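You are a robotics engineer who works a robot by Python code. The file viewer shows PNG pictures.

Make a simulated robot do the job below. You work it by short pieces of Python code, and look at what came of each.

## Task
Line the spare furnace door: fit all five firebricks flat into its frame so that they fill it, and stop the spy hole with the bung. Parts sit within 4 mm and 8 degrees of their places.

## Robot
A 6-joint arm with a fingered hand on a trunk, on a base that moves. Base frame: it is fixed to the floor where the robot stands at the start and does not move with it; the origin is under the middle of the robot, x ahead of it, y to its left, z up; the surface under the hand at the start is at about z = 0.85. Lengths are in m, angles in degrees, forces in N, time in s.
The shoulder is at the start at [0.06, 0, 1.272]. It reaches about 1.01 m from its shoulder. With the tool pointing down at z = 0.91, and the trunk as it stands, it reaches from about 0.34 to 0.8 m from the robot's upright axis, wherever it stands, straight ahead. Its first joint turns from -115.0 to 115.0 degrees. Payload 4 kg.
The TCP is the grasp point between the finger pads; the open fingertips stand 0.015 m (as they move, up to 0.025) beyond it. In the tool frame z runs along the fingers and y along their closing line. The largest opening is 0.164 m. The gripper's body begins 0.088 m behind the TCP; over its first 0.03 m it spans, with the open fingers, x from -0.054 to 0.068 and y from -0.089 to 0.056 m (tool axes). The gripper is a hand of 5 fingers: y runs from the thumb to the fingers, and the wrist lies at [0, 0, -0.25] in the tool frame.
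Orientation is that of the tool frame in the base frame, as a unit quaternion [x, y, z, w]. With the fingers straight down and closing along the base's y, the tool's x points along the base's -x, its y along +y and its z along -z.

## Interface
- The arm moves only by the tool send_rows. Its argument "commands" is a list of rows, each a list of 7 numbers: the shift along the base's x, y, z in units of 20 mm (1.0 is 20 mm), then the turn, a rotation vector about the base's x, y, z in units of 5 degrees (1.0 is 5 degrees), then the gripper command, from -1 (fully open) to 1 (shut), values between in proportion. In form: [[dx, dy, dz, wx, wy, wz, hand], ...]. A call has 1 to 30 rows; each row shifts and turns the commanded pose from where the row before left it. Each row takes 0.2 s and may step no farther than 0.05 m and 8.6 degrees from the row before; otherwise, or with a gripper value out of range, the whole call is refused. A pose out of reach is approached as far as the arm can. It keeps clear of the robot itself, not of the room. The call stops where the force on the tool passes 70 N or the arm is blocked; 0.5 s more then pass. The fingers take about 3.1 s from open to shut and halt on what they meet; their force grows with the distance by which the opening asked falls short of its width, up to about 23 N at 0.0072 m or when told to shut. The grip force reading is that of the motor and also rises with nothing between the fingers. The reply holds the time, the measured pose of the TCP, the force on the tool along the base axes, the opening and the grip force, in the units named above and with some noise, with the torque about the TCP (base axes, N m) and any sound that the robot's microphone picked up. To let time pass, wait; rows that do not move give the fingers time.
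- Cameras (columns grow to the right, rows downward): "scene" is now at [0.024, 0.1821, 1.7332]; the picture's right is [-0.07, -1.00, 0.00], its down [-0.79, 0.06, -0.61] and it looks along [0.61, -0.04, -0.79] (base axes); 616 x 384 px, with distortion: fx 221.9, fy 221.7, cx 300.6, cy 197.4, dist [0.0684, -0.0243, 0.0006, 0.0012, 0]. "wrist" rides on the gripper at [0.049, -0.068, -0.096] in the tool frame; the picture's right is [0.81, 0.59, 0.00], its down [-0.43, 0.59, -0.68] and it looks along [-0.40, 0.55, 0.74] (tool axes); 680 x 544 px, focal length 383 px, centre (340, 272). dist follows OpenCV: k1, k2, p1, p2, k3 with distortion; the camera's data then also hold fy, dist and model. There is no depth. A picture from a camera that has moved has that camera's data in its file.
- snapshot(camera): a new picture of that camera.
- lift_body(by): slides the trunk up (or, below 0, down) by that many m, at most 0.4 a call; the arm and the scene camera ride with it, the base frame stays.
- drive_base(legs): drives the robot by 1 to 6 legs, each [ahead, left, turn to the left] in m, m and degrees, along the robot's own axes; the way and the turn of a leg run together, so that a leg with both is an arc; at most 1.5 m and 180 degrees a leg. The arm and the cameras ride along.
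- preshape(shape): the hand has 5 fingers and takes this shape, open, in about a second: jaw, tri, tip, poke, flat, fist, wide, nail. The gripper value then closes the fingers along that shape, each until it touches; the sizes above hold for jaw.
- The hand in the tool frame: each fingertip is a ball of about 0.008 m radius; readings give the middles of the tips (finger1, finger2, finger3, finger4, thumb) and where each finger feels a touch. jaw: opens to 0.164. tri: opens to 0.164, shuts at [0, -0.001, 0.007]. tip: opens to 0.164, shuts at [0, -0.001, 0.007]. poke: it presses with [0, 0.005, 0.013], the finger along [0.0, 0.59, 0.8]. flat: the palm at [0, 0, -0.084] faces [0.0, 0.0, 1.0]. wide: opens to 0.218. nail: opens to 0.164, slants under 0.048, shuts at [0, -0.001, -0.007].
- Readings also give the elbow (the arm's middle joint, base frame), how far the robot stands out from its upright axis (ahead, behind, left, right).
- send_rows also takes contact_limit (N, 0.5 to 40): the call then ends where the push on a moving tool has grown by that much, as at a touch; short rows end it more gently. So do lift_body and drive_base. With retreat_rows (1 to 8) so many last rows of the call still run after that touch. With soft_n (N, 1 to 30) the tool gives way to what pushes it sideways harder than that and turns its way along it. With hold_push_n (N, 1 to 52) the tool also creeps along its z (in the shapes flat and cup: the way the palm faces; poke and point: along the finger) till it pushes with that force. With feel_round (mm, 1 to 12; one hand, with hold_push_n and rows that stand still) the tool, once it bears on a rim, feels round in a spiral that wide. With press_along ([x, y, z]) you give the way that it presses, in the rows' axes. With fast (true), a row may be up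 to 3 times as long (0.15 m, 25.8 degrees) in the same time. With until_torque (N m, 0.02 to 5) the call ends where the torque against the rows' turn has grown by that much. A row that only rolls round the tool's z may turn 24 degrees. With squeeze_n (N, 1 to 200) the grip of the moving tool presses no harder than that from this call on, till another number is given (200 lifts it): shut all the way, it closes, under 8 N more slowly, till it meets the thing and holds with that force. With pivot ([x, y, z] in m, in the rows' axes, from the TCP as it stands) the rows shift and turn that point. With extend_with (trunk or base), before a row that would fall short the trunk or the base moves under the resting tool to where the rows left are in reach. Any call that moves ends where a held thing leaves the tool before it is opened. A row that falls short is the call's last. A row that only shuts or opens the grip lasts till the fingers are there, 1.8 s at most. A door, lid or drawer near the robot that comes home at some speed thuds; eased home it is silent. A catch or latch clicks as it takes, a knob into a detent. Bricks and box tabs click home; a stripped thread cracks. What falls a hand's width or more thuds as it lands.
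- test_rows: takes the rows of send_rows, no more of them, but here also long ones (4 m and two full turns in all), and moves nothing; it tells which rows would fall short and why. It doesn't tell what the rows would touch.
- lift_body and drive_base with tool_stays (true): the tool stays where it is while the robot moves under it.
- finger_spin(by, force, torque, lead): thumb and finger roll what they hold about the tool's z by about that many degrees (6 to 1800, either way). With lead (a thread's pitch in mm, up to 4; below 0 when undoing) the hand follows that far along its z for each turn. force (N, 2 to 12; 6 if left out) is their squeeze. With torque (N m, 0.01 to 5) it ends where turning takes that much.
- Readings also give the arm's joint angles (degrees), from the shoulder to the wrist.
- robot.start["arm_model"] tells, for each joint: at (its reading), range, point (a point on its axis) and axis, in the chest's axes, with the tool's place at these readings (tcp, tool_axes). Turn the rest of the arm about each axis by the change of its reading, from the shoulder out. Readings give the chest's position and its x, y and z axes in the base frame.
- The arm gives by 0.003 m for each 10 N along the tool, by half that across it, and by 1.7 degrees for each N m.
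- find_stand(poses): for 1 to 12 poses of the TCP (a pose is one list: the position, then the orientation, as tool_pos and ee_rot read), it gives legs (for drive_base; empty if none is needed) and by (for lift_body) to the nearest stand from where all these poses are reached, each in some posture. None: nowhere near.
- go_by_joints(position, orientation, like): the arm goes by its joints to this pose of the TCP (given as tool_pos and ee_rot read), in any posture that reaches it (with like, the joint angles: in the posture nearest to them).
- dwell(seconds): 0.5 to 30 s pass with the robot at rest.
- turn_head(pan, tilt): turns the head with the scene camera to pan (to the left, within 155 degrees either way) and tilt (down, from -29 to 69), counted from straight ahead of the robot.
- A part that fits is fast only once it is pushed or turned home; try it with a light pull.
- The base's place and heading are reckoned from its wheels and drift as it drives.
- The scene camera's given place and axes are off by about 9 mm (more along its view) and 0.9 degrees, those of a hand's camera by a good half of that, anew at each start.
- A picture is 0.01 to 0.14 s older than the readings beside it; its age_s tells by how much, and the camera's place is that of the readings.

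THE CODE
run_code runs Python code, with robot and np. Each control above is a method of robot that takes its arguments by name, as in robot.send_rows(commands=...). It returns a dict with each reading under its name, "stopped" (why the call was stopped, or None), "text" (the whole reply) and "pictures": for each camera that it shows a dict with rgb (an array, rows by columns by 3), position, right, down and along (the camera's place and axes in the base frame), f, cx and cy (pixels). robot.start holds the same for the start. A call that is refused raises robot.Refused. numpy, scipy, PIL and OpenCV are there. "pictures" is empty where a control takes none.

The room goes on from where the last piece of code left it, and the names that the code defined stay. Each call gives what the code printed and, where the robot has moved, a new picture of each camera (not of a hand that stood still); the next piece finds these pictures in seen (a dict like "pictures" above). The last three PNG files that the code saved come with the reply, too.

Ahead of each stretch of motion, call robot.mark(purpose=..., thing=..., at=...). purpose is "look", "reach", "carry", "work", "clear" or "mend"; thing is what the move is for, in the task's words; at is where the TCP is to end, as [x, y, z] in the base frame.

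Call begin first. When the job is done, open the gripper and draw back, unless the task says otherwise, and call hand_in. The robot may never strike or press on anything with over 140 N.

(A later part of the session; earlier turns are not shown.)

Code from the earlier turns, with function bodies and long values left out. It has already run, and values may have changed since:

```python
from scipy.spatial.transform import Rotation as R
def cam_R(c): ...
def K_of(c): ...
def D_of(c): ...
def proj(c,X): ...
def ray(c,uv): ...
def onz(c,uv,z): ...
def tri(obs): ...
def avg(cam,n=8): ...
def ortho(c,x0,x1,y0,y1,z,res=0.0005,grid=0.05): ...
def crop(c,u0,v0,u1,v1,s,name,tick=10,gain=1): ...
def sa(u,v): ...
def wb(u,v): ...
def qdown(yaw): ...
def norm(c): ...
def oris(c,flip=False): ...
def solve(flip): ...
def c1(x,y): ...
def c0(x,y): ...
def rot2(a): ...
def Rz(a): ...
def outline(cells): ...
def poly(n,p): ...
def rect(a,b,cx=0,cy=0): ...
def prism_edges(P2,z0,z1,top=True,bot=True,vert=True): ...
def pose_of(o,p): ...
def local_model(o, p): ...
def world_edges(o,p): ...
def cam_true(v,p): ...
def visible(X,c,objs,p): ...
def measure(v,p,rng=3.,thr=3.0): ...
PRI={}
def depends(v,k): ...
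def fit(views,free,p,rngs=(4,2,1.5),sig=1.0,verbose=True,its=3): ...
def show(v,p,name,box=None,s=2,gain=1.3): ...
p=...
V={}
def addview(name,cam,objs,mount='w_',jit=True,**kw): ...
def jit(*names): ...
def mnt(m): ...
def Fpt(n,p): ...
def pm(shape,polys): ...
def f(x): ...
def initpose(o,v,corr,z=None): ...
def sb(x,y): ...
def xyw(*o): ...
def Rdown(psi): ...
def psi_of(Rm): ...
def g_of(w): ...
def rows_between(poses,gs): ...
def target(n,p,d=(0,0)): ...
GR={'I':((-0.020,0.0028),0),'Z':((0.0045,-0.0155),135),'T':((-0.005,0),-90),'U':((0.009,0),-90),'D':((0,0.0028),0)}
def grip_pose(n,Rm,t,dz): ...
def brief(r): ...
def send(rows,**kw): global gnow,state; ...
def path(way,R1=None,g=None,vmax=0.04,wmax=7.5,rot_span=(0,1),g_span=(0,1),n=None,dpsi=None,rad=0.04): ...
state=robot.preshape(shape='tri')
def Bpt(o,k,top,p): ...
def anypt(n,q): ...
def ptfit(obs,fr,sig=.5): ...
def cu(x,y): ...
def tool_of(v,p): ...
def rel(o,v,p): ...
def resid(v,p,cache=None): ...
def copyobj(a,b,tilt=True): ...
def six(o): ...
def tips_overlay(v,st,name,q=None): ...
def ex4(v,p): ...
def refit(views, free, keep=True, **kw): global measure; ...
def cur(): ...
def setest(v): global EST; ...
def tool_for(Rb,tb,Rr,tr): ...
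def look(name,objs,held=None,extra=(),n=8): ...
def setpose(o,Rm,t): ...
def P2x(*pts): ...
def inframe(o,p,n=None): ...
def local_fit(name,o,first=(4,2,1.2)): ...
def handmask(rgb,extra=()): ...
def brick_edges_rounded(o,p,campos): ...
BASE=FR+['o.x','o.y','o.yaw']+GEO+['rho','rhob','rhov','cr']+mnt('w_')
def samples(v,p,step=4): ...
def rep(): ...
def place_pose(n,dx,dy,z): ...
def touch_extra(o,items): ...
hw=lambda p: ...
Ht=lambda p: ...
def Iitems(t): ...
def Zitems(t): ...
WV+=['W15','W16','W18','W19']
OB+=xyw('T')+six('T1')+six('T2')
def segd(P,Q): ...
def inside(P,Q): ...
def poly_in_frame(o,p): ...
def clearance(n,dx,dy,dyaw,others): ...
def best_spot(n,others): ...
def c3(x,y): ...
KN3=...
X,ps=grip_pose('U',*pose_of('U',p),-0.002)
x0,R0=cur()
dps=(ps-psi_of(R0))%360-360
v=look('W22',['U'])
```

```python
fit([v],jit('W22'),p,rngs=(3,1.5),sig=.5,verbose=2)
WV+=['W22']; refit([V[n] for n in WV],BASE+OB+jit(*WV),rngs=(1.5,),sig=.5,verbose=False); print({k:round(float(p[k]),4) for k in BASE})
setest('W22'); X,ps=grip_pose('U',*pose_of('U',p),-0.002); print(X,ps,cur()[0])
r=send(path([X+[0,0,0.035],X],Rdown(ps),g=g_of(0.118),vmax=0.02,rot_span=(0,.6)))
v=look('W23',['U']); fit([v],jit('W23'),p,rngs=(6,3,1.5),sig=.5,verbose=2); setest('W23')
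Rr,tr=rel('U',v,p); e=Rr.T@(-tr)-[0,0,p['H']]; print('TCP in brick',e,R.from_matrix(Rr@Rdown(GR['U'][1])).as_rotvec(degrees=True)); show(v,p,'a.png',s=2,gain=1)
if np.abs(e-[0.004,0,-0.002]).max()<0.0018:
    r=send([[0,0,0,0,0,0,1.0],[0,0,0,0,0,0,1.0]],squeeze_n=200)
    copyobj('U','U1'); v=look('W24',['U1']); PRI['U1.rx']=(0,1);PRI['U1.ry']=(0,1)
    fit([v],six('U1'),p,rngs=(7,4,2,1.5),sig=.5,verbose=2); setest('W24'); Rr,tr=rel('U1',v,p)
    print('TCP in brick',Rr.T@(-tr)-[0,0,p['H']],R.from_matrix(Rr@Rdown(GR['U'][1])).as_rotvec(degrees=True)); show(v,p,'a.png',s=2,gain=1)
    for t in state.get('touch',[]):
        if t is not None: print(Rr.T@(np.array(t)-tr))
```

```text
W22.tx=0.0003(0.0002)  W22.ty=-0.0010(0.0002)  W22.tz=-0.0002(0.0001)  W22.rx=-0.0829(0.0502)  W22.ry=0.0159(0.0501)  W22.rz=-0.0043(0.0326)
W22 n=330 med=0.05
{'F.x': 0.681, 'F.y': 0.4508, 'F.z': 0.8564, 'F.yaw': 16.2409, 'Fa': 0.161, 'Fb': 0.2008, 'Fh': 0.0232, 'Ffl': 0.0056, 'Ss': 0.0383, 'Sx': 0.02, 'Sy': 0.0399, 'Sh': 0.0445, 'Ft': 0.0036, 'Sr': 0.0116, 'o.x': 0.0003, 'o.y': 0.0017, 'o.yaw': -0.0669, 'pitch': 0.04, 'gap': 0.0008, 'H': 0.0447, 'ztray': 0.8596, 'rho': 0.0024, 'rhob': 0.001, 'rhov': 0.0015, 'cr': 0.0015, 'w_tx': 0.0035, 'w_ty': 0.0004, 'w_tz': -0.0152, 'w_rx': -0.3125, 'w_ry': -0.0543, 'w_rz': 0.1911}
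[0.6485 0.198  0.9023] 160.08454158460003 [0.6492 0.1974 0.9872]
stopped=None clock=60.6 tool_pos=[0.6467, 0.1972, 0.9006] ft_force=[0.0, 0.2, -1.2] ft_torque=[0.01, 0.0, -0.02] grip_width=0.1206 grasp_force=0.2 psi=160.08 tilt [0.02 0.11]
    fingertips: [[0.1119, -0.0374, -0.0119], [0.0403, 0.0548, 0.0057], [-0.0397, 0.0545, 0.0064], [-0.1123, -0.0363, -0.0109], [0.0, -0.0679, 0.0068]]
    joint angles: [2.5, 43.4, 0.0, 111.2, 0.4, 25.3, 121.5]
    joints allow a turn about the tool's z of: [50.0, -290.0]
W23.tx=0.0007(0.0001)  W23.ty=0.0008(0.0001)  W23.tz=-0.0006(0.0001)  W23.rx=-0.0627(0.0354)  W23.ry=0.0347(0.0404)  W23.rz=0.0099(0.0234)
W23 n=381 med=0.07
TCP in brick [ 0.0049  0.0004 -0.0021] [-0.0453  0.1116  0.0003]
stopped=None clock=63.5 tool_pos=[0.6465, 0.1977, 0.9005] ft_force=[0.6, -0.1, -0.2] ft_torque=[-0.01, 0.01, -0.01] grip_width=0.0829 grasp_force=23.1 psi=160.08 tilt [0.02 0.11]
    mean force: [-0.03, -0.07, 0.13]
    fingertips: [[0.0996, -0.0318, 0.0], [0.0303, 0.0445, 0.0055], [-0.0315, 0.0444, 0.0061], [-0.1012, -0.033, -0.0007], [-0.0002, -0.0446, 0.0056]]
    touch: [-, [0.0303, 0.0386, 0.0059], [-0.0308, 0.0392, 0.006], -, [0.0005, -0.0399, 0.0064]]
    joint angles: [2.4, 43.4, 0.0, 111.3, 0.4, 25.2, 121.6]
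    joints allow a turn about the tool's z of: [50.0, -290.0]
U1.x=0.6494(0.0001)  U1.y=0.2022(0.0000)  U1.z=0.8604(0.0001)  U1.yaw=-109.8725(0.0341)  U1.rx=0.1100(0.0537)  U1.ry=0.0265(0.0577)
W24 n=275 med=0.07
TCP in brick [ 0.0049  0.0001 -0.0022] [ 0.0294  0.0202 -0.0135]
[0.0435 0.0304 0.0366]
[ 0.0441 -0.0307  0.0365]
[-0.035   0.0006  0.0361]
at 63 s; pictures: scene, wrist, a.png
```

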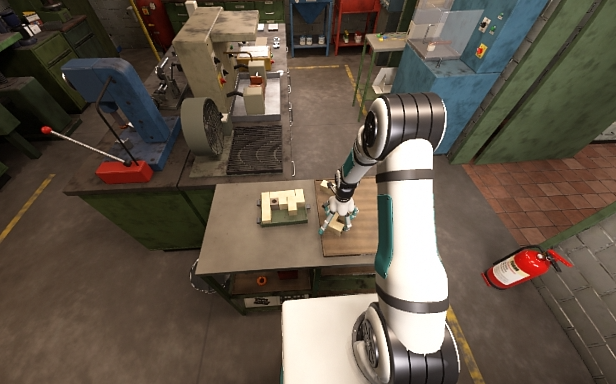

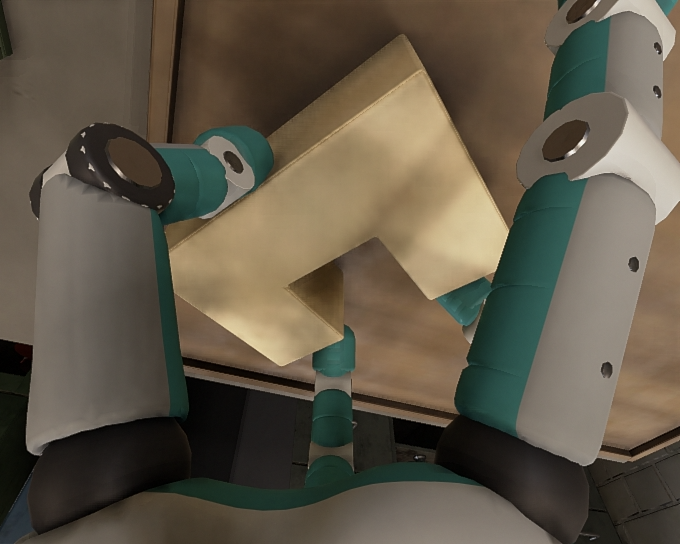

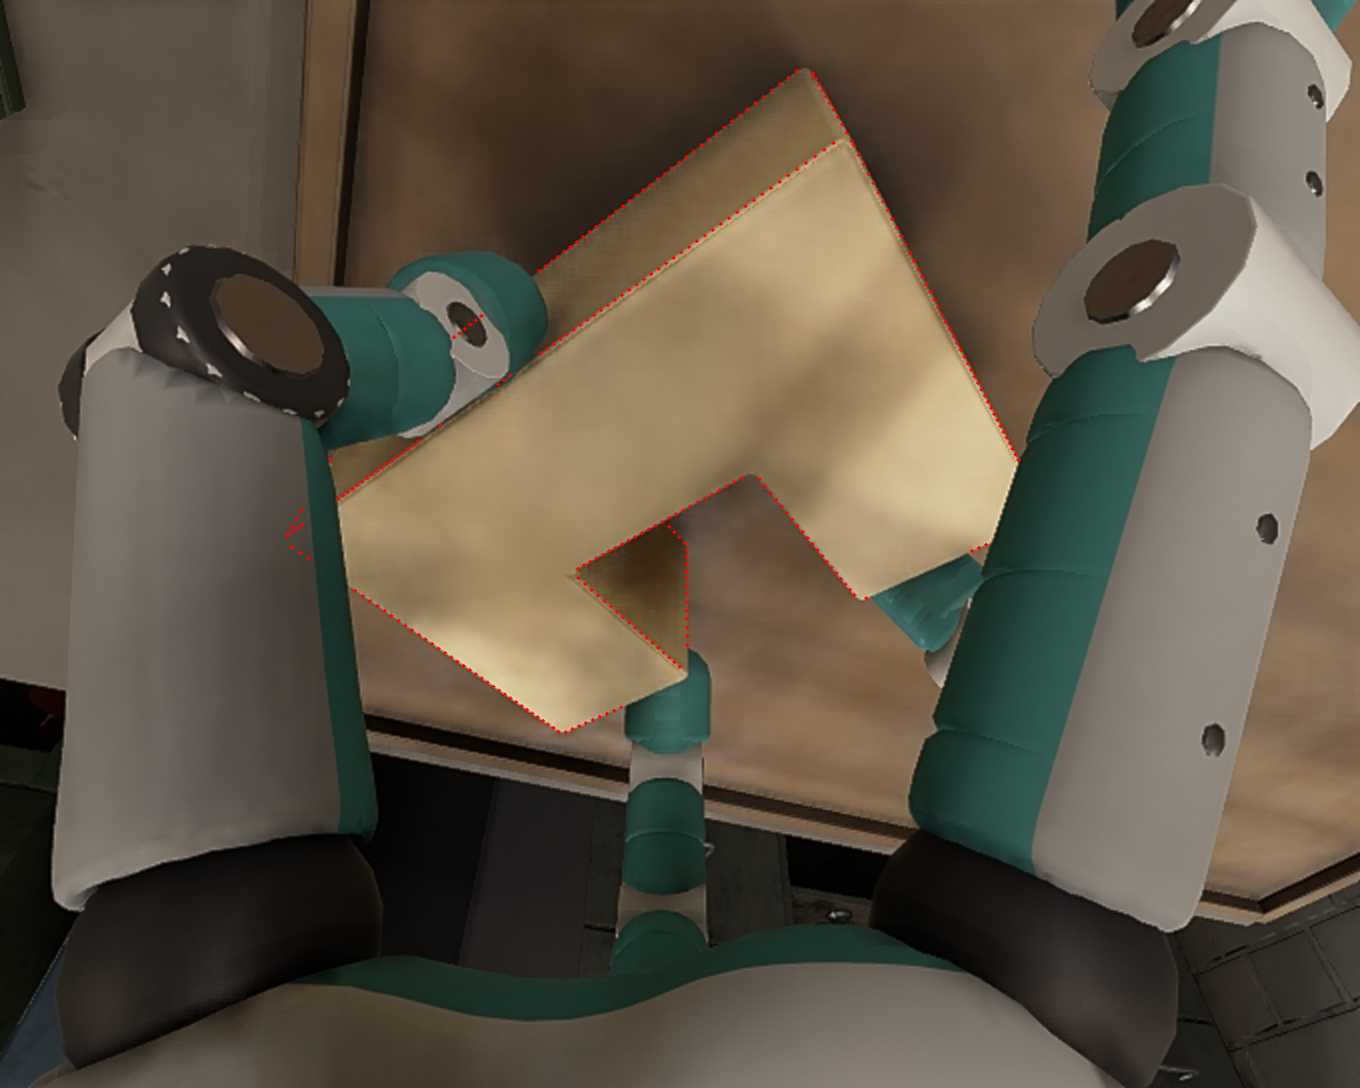

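```python
X,Rt=place_pose('U',-1.0,-1.0,0); x0,R0=cur(); dps=(psi_of(Rt)-psi_of(R0))%360; print(X,psi_of(Rt),dps)
robot.mark(purpose="carry", thing="U-shaped firebrick", at=[float(v) for v in X+[0,0,.017]])
r=send(path([x0+[0,0,0.075],[X[0],X[1],x0[2]+0.075],X+[0,0,0.054]],Rt,dpsi=dps,vmax=0.035,wmax=8.0,rot_span=(.08,.94),rad=0.03)+[[0,0,0,0,0,0,1.]])
v=look('W25',['F','Ig','Zg','Tf','U2'],('U2',Rr,tr)); show(v,p,'a.png',s=2,gain=1.1)
```

```text
[0.654  0.4003 0.8989] -73.772604995439 126.11347098755027
stopped=None clock=68.0 tool_pos=[0.6538, 0.4027, 0.9521] ft_force=[0.1, 0.5, -3.0] ft_torque=[-0.01, -0.06, 0.02] grip_width=0.0828 grasp_force=23.0 psi=-73.83 tilt [-0.27  0.21]
    fingertips: [[0.0888, -0.0292, 0.0042], [0.0305, 0.043, 0.0058], [-0.031, 0.0428, 0.0066], [-0.1001, -0.0324, 0.0003], [-0.0002, -0.0446, 0.0056]]
    touch: [-, [0.0316, 0.0374, 0.0061], [-0.0304, 0.0381, 0.0056], -, [-0.0001, -0.0404, 0.0059]]
    joint angles: [-18.0, 45.4, 0.0, 95.4, 0.6, 39.2, 15.7]
    joints allow a turn about the tool's z of: [150.0, -180.0]
at 68 s; pictures: scene, wrist, a.png
```

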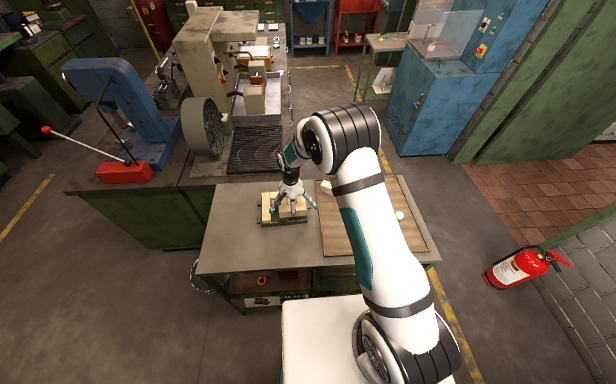

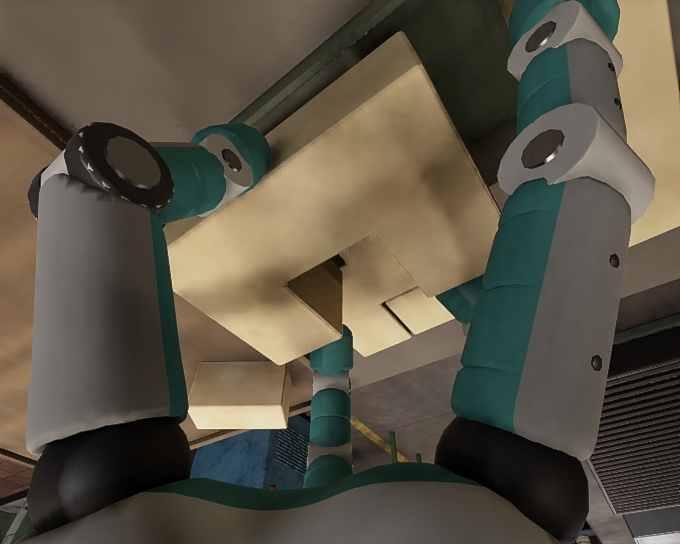

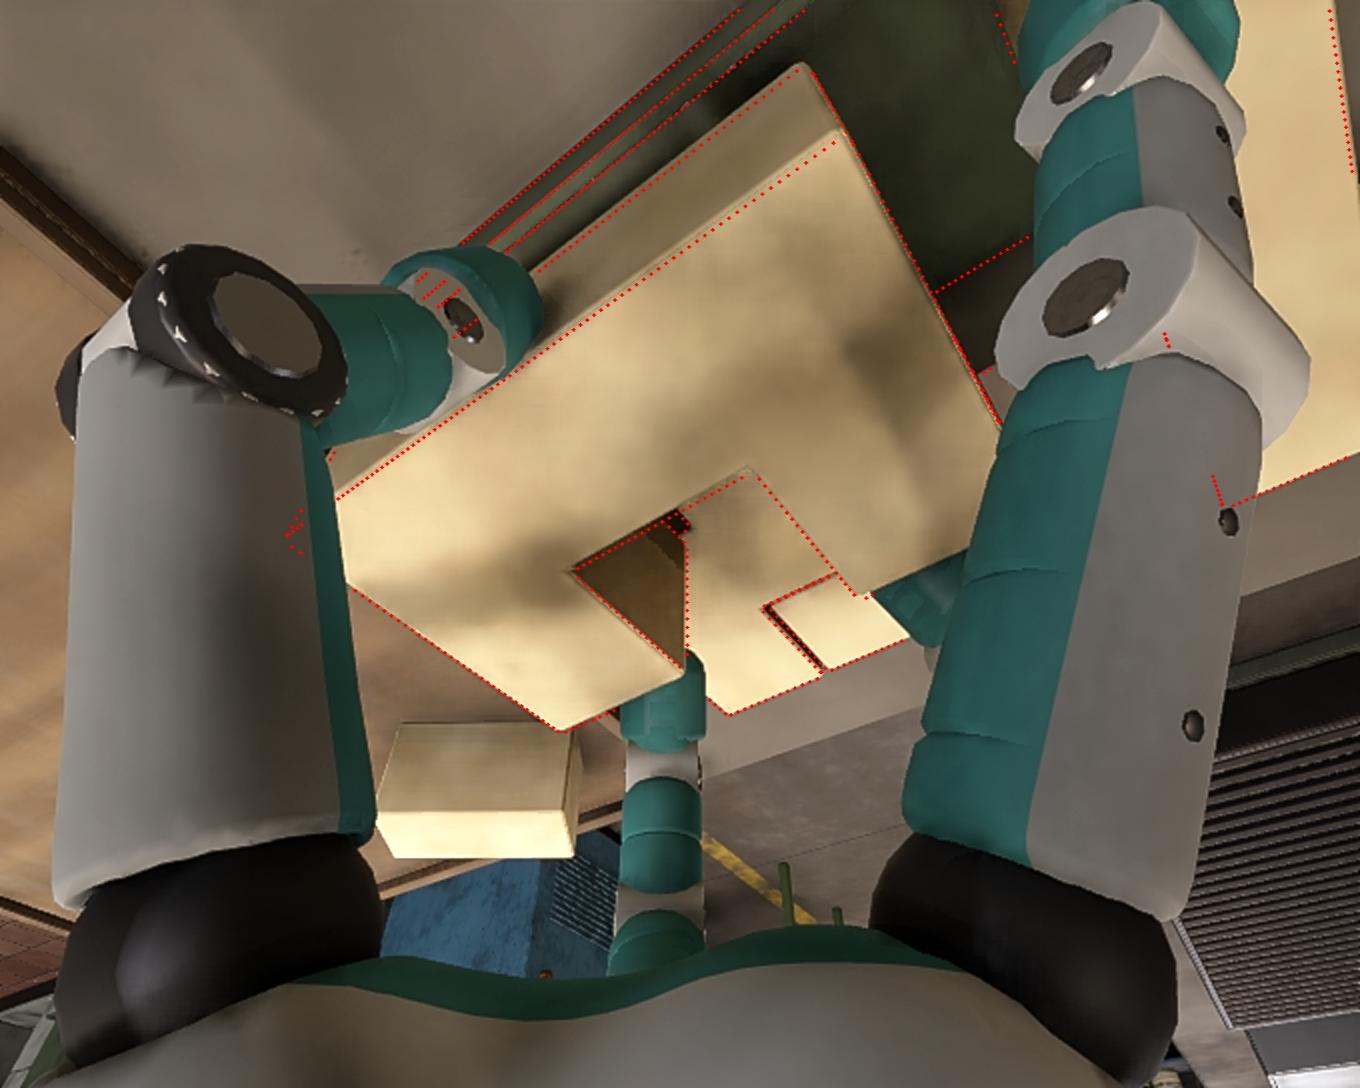

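```python
KN4=[P2x((990,350),(1020,260),(1080,215),(1190,200),(1310,360),(1270,450),(1100,380),(1010,400)),P2x((50,390),(150,255),(200,238),(300,280),(350,370),(335,460),(345,580),(250,580),(100,420)),P2x((385,280),(440,260),(515,360),(400,440)),P2x((1010,140),(1060,50),(1150,0),(1245,130)),P2x((1140,300),(1260,400),(1240,600),(1100,600))]
v['mask']=handmask(v['cam']['rgb'],KN4); v['objs']=['F','Ig','Zg','Tf','U2','D']
v['objs']=['U2']; fit([v],six('U2'),p,rngs=(6,3,1.5),sig=.5); v['objs']=['F','Ig','Zg','Tf','U2','D']
Rr,tr=local_fit('W25','U2',(2.5,1.5,1.2))
V['W21']['extra']=lambda v,p:[(p[o+'.z']-p['F.z'])/.00003*.5 for o in ('Ig','Zg','Tf')]
PRI.pop('Ig.x',None)
WV+=['W21','W25']; OB+=xyw('Ig','Zg','Tf')+['Ig.z','Zg.z','Tf.z']+six('U2')
refit([V[n] for n in WV],BASE+OB+jit(*WV),rngs=(1.5,),sig=.5,verbose=False)
for o in ('Ig','Zg','Tf','U2'): print(o,inframe(o,p))
for n in WV[-3:]: print(n,np.round([p[k]*(1000 if '.t' in k else 1) for k in jit(n)],2), np.median(np.abs(resid(V[n],p))).round(3))
Rr,tr=rel('U2',v,p)
for t in state.get('touch',[]):
    if t is not None: print(Rr.T@(np.array(t)-tr))
show(v,p,'a.png',(150,0,680,440),3,1.3)
```

```text
U2.x=0.6487(0.0000)  U2.y=0.4006(0.0001)  U2.z=0.9091(0.0001)  U2.yaw=16.3135(0.0332)  U2.rx=0.3066(0.0797)  U2.ry=0.1910(0.0497)
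W25 n=254 med=0.07
W25.tx=0.0001(0.0002)  W25.ty=-0.0007(0.0002)  W25.tz=-0.0004(0.0002)  W25.rx=0.0065(0.0328)  W25.ry=-0.1494(0.0525)  W25.rz=0.1030(0.0288)  U2.x=0.6492(0.0001)  U2.y=0.4000(0.0001)  U2.z=0.9089(0.0001)  U2.yaw=16.4201(0.0445)  U2.rx=0.3425(0.0881)  U2.ry=0.0469(0.0727)
W25 n=601 med=0.12
U2 vs place (mm,deg) (array([-0.76,  0.16, 52.54]), array([ 0.34, -0.05,  0.18]))
top centre in tool [-0.0001 -0.0061 -0.0021] [-0.3254  0.0889 -0.089 ]
Ig (array([-0.02, -1.39, -0.  ]), array([0.  , 0.  , 0.51]))
Zg (array([ 0.04, -1.2 ,  0.  ]), array([0.  , 0.  , 0.09]))
Tf (array([-1.11, -0.69,  0.01]), array([ 0.  ,  0.  , -0.06]))
U2 (array([-0.71,  0.32, 52.56]), array([ 0.32, -0.02,  0.11]))
W22 [ 0.21 -0.51 -0.13 -0.06  0.01 -0.01] 0.055
W21 [ 0.07 -1.29  1.33 -0.01 -0.    0.  ] 0.095
W25 [ 0.25 -0.31 -0.22  0.01 -0.1   0.04] 0.109
[0.0435 0.0317 0.0363]
[ 0.0441 -0.0304  0.0369]
[-0.0344  0.0001  0.037 ]
at 68 s; pictures: a.png
```

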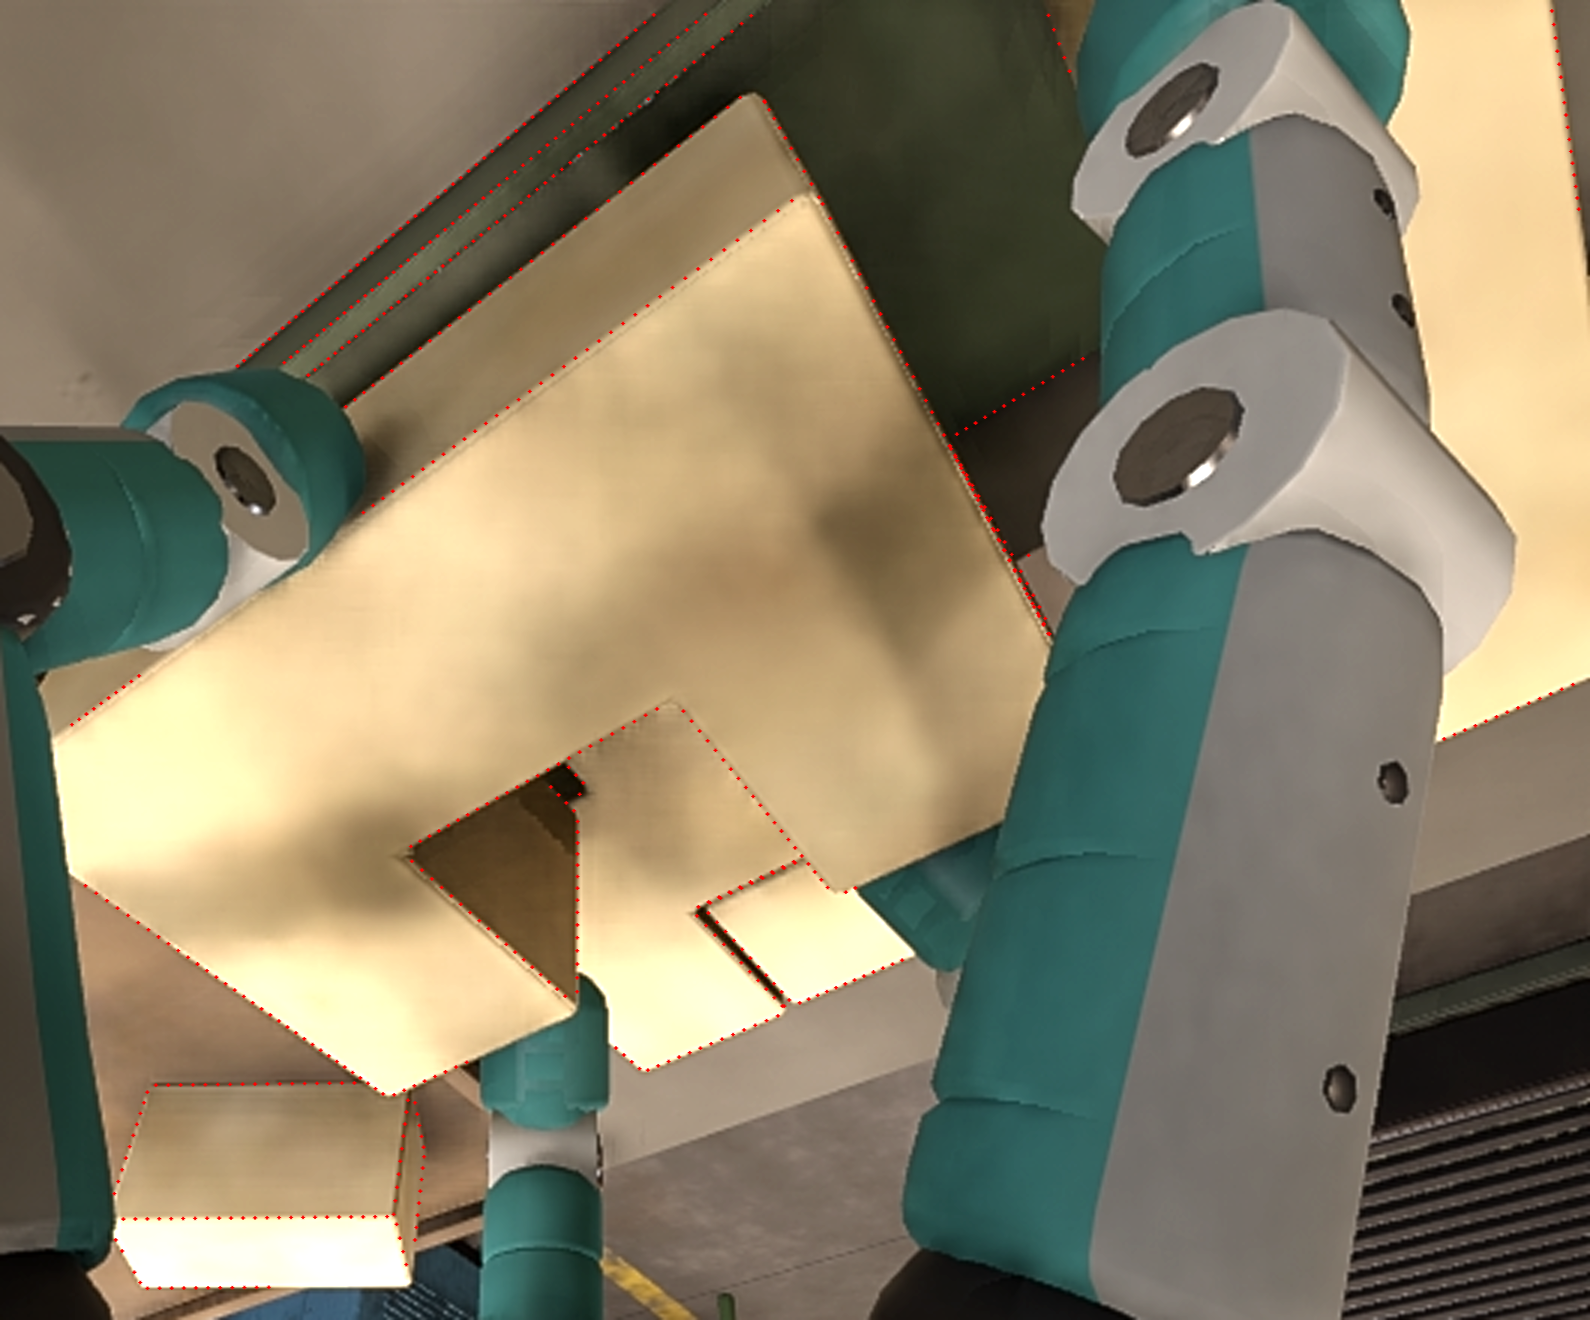

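```python
setest('W25'); x0,R0=cur()
poses=[(x0,R0)]+[place_pose('U',dx,dy,z) for dx,dy,z in ((-1.1,-1.1,50),(-1.1,-1.1,46),(-1.1,-1.1,41),(-.8,-.9,36),(-.4,-.6,31),(-.2,-.5,27))]
r=send(rows_between(poses,[1.]*6),contact_limit=3.0)
v=look('W26',['F','Ig','Zg','Tf','U3','D'],('U3',Rr,tr),KN4)
v['objs']=['U3']; v['occ']=['F','Ig','Zg','Tf']; fit([v],six('U3'),p,rngs=(3,1.5),sig=.5,verbose=False); Rr,tr=rel('U3',v,p); v['objs']=['F','Ig','Zg','Tf','D']; v['occ']=['U3']
for a in 'xyz': PRI['W26.t'+a]=(0,.0015)
fit([v],jit('W26'),p,rngs=(5,3,1.5),sig=.5,verbose=2); xt,Rt=tool_of(v,p); setpose('U3',Rt@Rr,xt+Rt@tr); v['objs']+=['U3']; v['occ']=[]
Rr,tr=local_fit('W26','U3',(1.5,))
show(v,p,'a.png',(150,0,680,440),3,1.3)
```

```text
stopped=None clock=69.7 tool_pos=[0.6537, 0.4011, 0.9251] ft_force=[0.1, -1.0, -3.2] ft_torque=[0.03, -0.06, 0.02] grip_width=0.0828 grasp_force=23.4 psi=-73.74 tilt [-0.28 -0.37]
    fingertips: [[0.0888, -0.0292, 0.0042], [0.0314, 0.042, 0.0061], [-0.0313, 0.0417, 0.0058], [-0.1001, -0.0324, 0.0003], [-0.0007, -0.0468, 0.0059]]
    touch: [-, [0.0317, 0.0378, 0.006], [-0.0317, 0.0374, 0.0066], -, [-0.0002, -0.041, 0.0064]]
    joint angles: [-18.1, 48.5, 0.0, 94.4, -0.2, 37.4, 16.5]
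    joints allow a turn about the tool's z of: [150.0, -190.0]
W26.tx=0.0013(0.0001)  W26.ty=-0.0000(0.0002)  W26.tz=0.0002(0.0002)  W26.rx=-0.0730(0.0316)  W26.ry=-0.1034(0.0480)  W26.rz=-0.0017(0.0297)
W26 n=342 med=0.17
W26.tx=0.0009(0.0001)  W26.ty=-0.0002(0.0002)  W26.tz=-0.0003(0.0002)  W26.rx=-0.0387(0.0318)  W26.ry=-0.2462(0.0496)  W26.rz=0.0085(0.0305)  U3.x=0.6496(0.0001)  U3.y=0.3990(0.0001)  U3.z=0.8832(0.0001)  U3.yaw=16.3176(0.0503)  U3.rx=-0.5665(0.1007)  U3.ry=-0.2370(0.0706)
W26 n=627 med=0.16
U3 vs place (mm,deg) (array([-0.75, -1.02, 26.74]), array([-0.61, -0.07,  0.06]))
top centre in tool [-0.     -0.0062 -0.0017] [-0.3448 -0.3322 -0.0981]
at 70 s; pictures: scene, wrist, a.png
```

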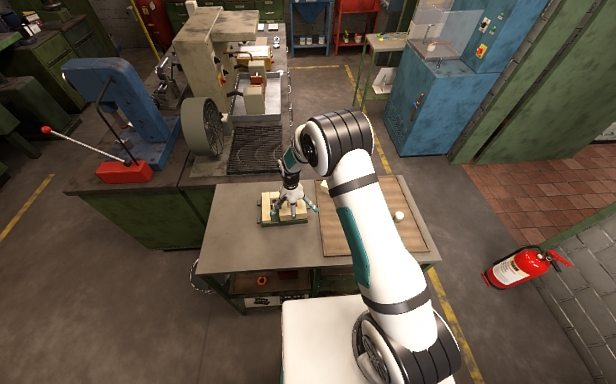

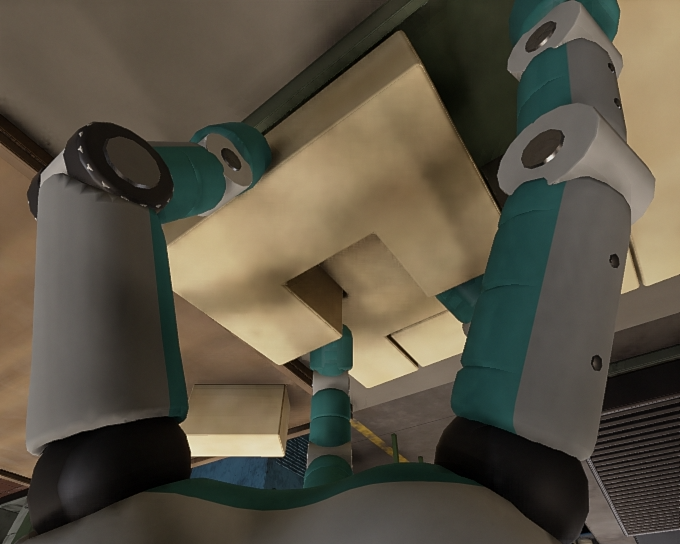

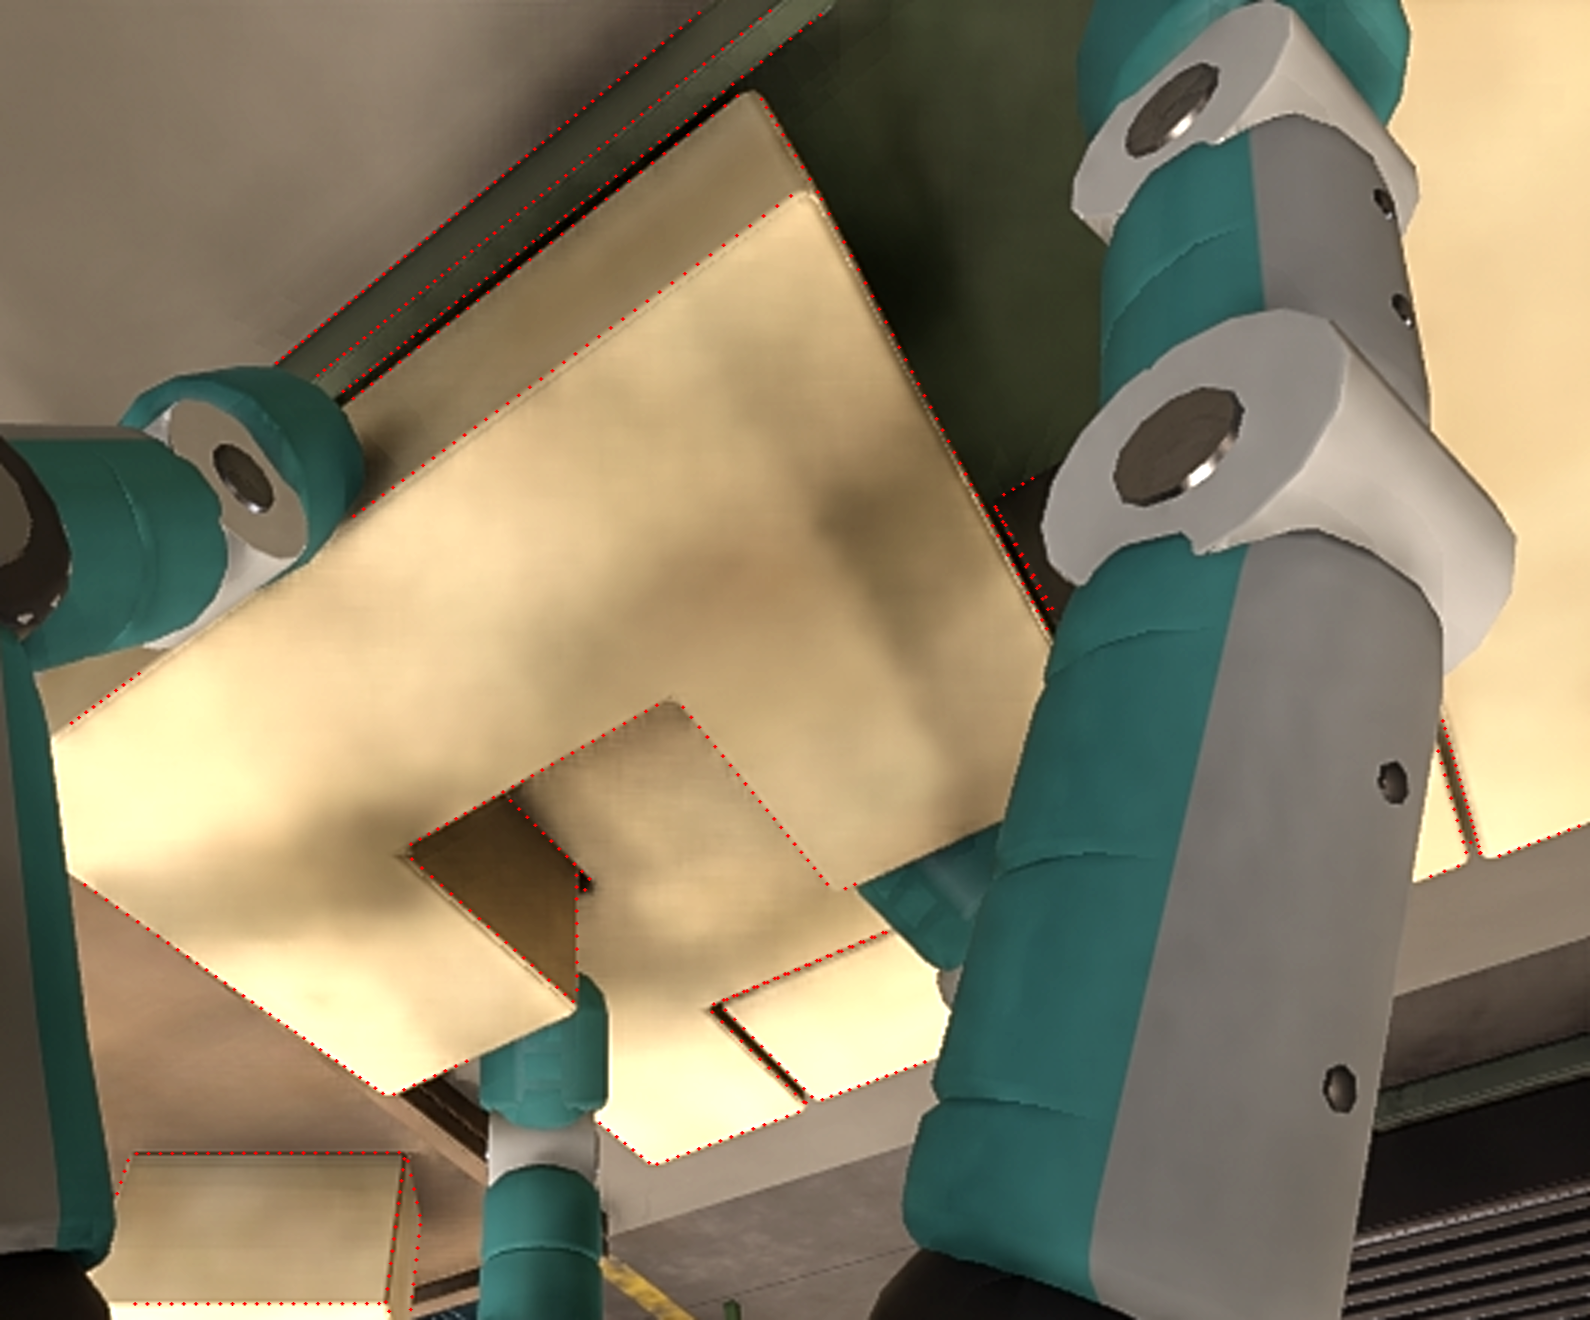

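```python
x0,R0=cur()
poses=[(x0,R0)]+[place_pose('U',dx,dy,z) for dx,dy,z in ((0.1,0.0,25.5),(0.1,0.0,22),(0,-.3,19),(0,-.5,16))]
r=send(rows_between(poses,[1.]*4),contact_limit=4.0)
def held_fit(name,o,Rr,tr,static,mask):
    v=look(name,[o],(o,Rr,tr),mask); v['occ']=static; fit([v],six(o),p,rngs=(3,1.5),sig=.5,verbose=False); Rr,tr=rel(o,v,p); v['objs']=list(static); v['occ']=[o]
    for a in 'xyz': PRI[name+'.t'+a]=(0,.0015)
    fit([v],jit(name),p,rngs=(5,3,1.5),sig=.5,verbose=False); xt,Rt=tool_of(v,p); setpose(o,Rt@Rr,xt+Rt@tr); v['objs']+=[o]; v['occ']=[]
    return (v,*local_fit(name,o,(1.5,)))
v,Rr,tr=held_fit('W27','U4',Rr,tr,['F','Ig','Zg','Tf','D'],KN4)
show(v,p,'a.png',(150,0,680,440),3,1.3)
```

```text
stopped=None clock=70.9 tool_pos=[0.6545, 0.4013, 0.9173] ft_force=[-0.9, 1.5, -0.2] ft_torque=[0.03, -0.14, 0.03] grip_width=0.0829 grasp_force=22.8 psi=-73.74 tilt [-0.23  0.46]
    fingertips: [[0.0888, -0.0292, 0.0042], [0.0314, 0.042, 0.0061], [-0.0313, 0.0417, 0.0058], [-0.1001, -0.0324, 0.0003], [-0.0007, -0.0468, 0.0059]]
    touch: [-, [0.0306, 0.0364, 0.0061], [-0.0305, 0.0386, 0.0079], -, [-0.0006, -0.0419, 0.0058]]
    joint angles: [-17.8, 49.6, 0.0, 94.2, 0.8, 36.2, 15.4]
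    joints allow a turn about the tool's z of: [150.0, -180.0]
W27.tx=0.0002(0.0001)  W27.ty=-0.0003(0.0001)  W27.tz=-0.0011(0.0001)  W27.rx=0.0697(0.0314)  W27.ry=0.0217(0.0456)  W27.rz=0.1386(0.0301)  U4.x=0.6503(0.0001)  U4.y=0.3996(0.0001)  U4.z=0.8742(0.0001)  U4.yaw=16.2004(0.0528)  U4.rx=0.2458(0.0974)  U4.ry=-0.5142(0.0862)
W27 n=622 med=0.14
U4 vs place (mm,deg) (array([ 0.06, -0.64, 17.79]), array([ 0.09, -0.56, -0.05]))
top centre in tool [-0.0001 -0.0067 -0.0017] [-0.7269 -0.332   0.0513]
at 71 s; pictures: scene, wrist, a.png
```

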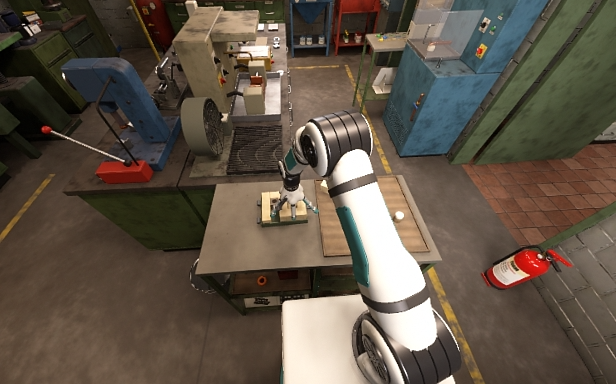

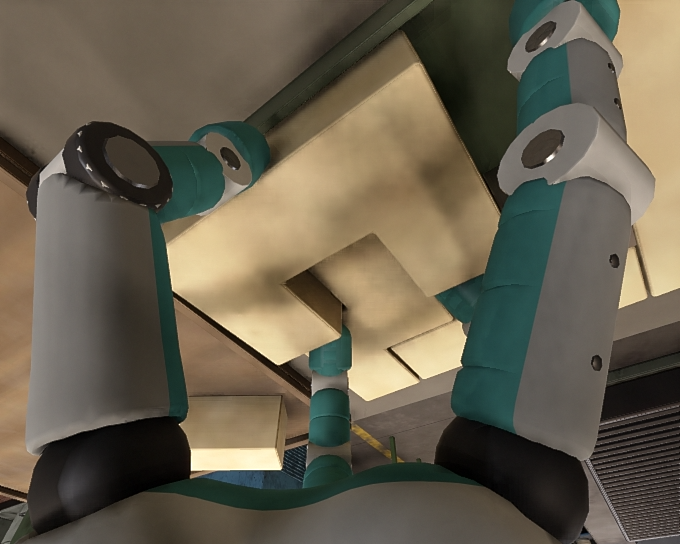

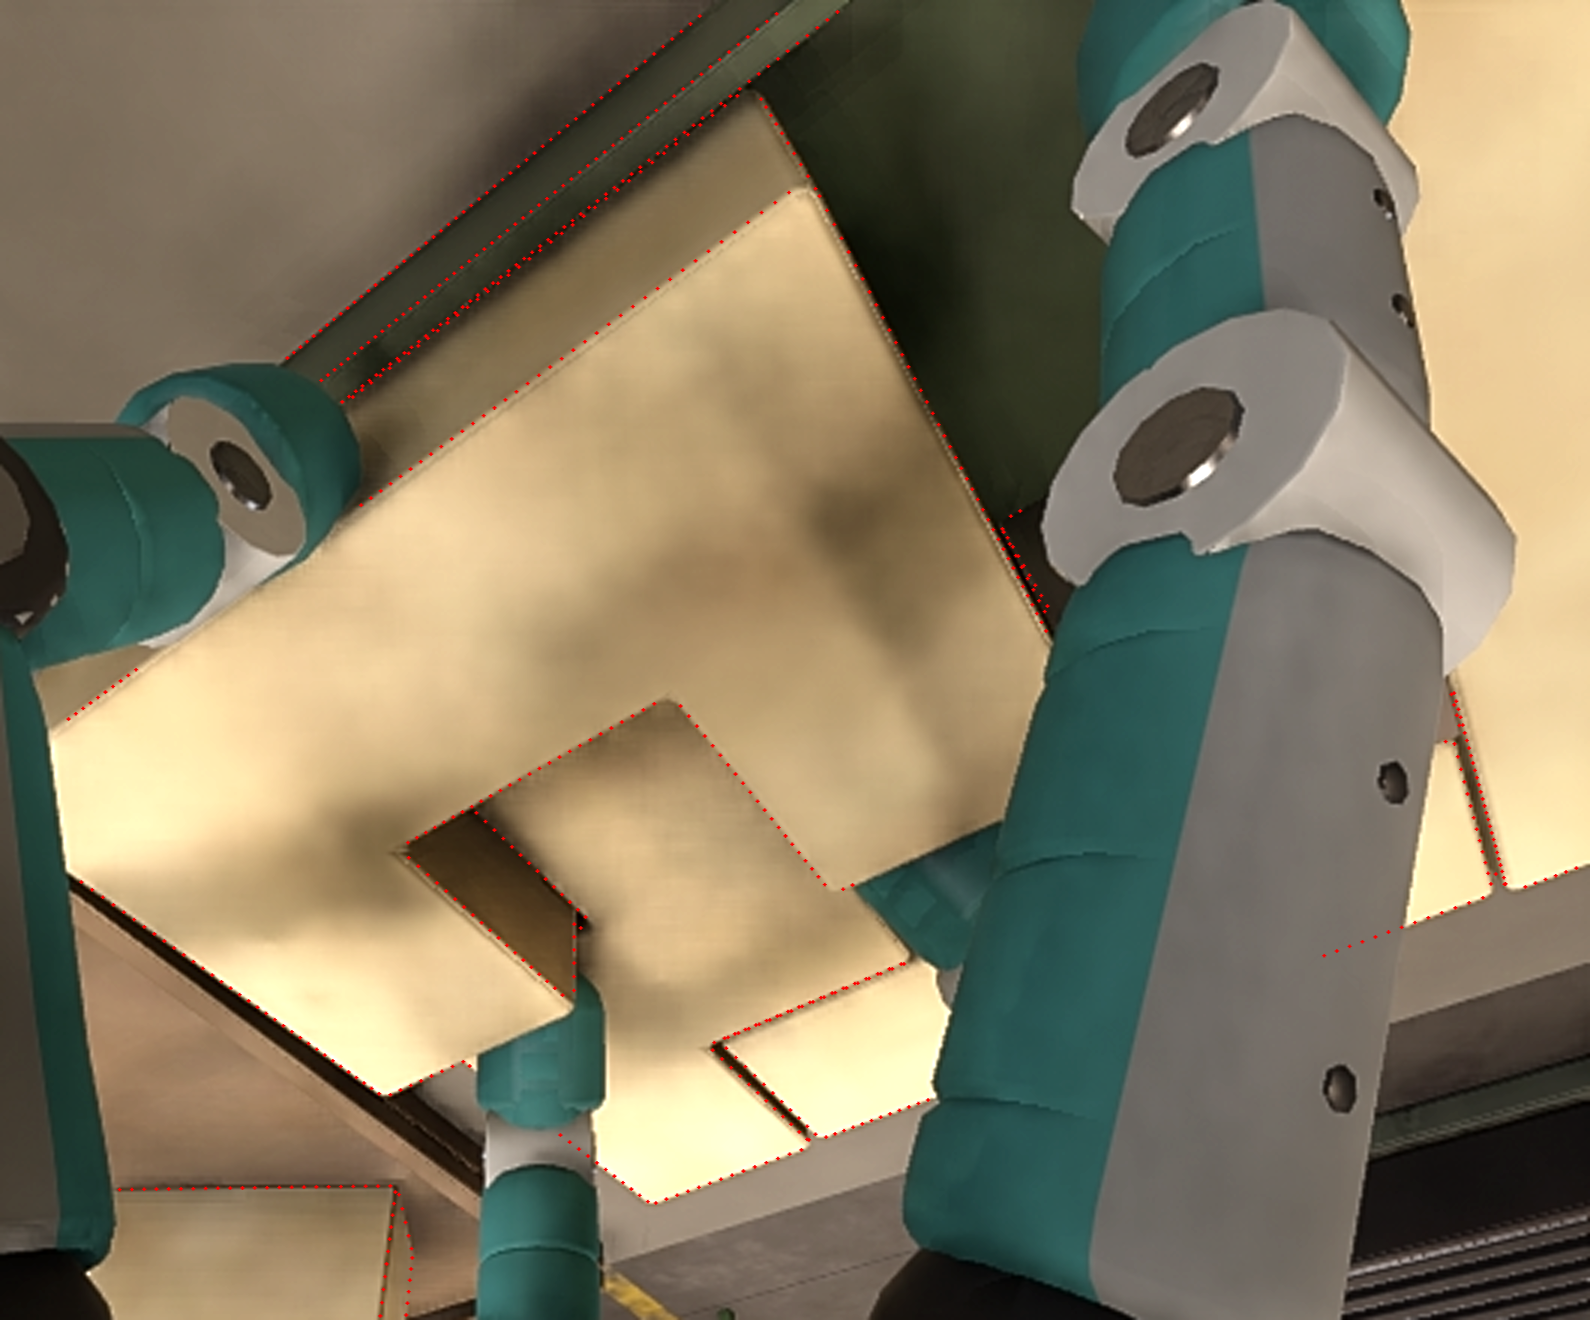

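```python
x0,R0=cur(); robot.mark(purpose="clear", thing="U-shaped firebrick", at=[float(v) for v in x0+[0,0,.08]])
r=send([[0,0,0.06,0,0,0,g_of(0.092)],[0,0,0,0,0,0,g_of(0.108)]])
setpose('Uf',*target('U',p,(-0.0002,-0.0006))); del p['Uf.rx'],p['Uf.ry']
v=look('W28',['F','Zg','Tf','Ig','Uf','D']); show(v,p,'a.png',(100,0,680,440),2,1.3)
```

```text
stopped=None clock=72.7 tool_pos=[0.6545, 0.4009, 0.9172] ft_force=[0.2, -1.2, 1.0] ft_torque=[-0.03, -0.06, 0.02] grip_width=0.115 grasp_force=0.0 psi=-73.83 tilt [-0.53  0.25]
    fingertips: [[0.1101, -0.0347, -0.0078], [0.0368, 0.0501, 0.0055], [-0.0415, 0.0571, 0.0059], [-0.1117, -0.0359, -0.0095], [-0.0016, -0.0618, 0.0071]]
    touch: [-, -, [-0.045, 0.0587, 0.0156], -, -]
    joint angles: [-17.8, 49.6, 0.0, 94.1, 0.8, 36.4, 15.4]
    joints allow a turn about the tool's z of: [150.0, -180.0]
at 73 s; pictures: scene, wrist, a.png
```

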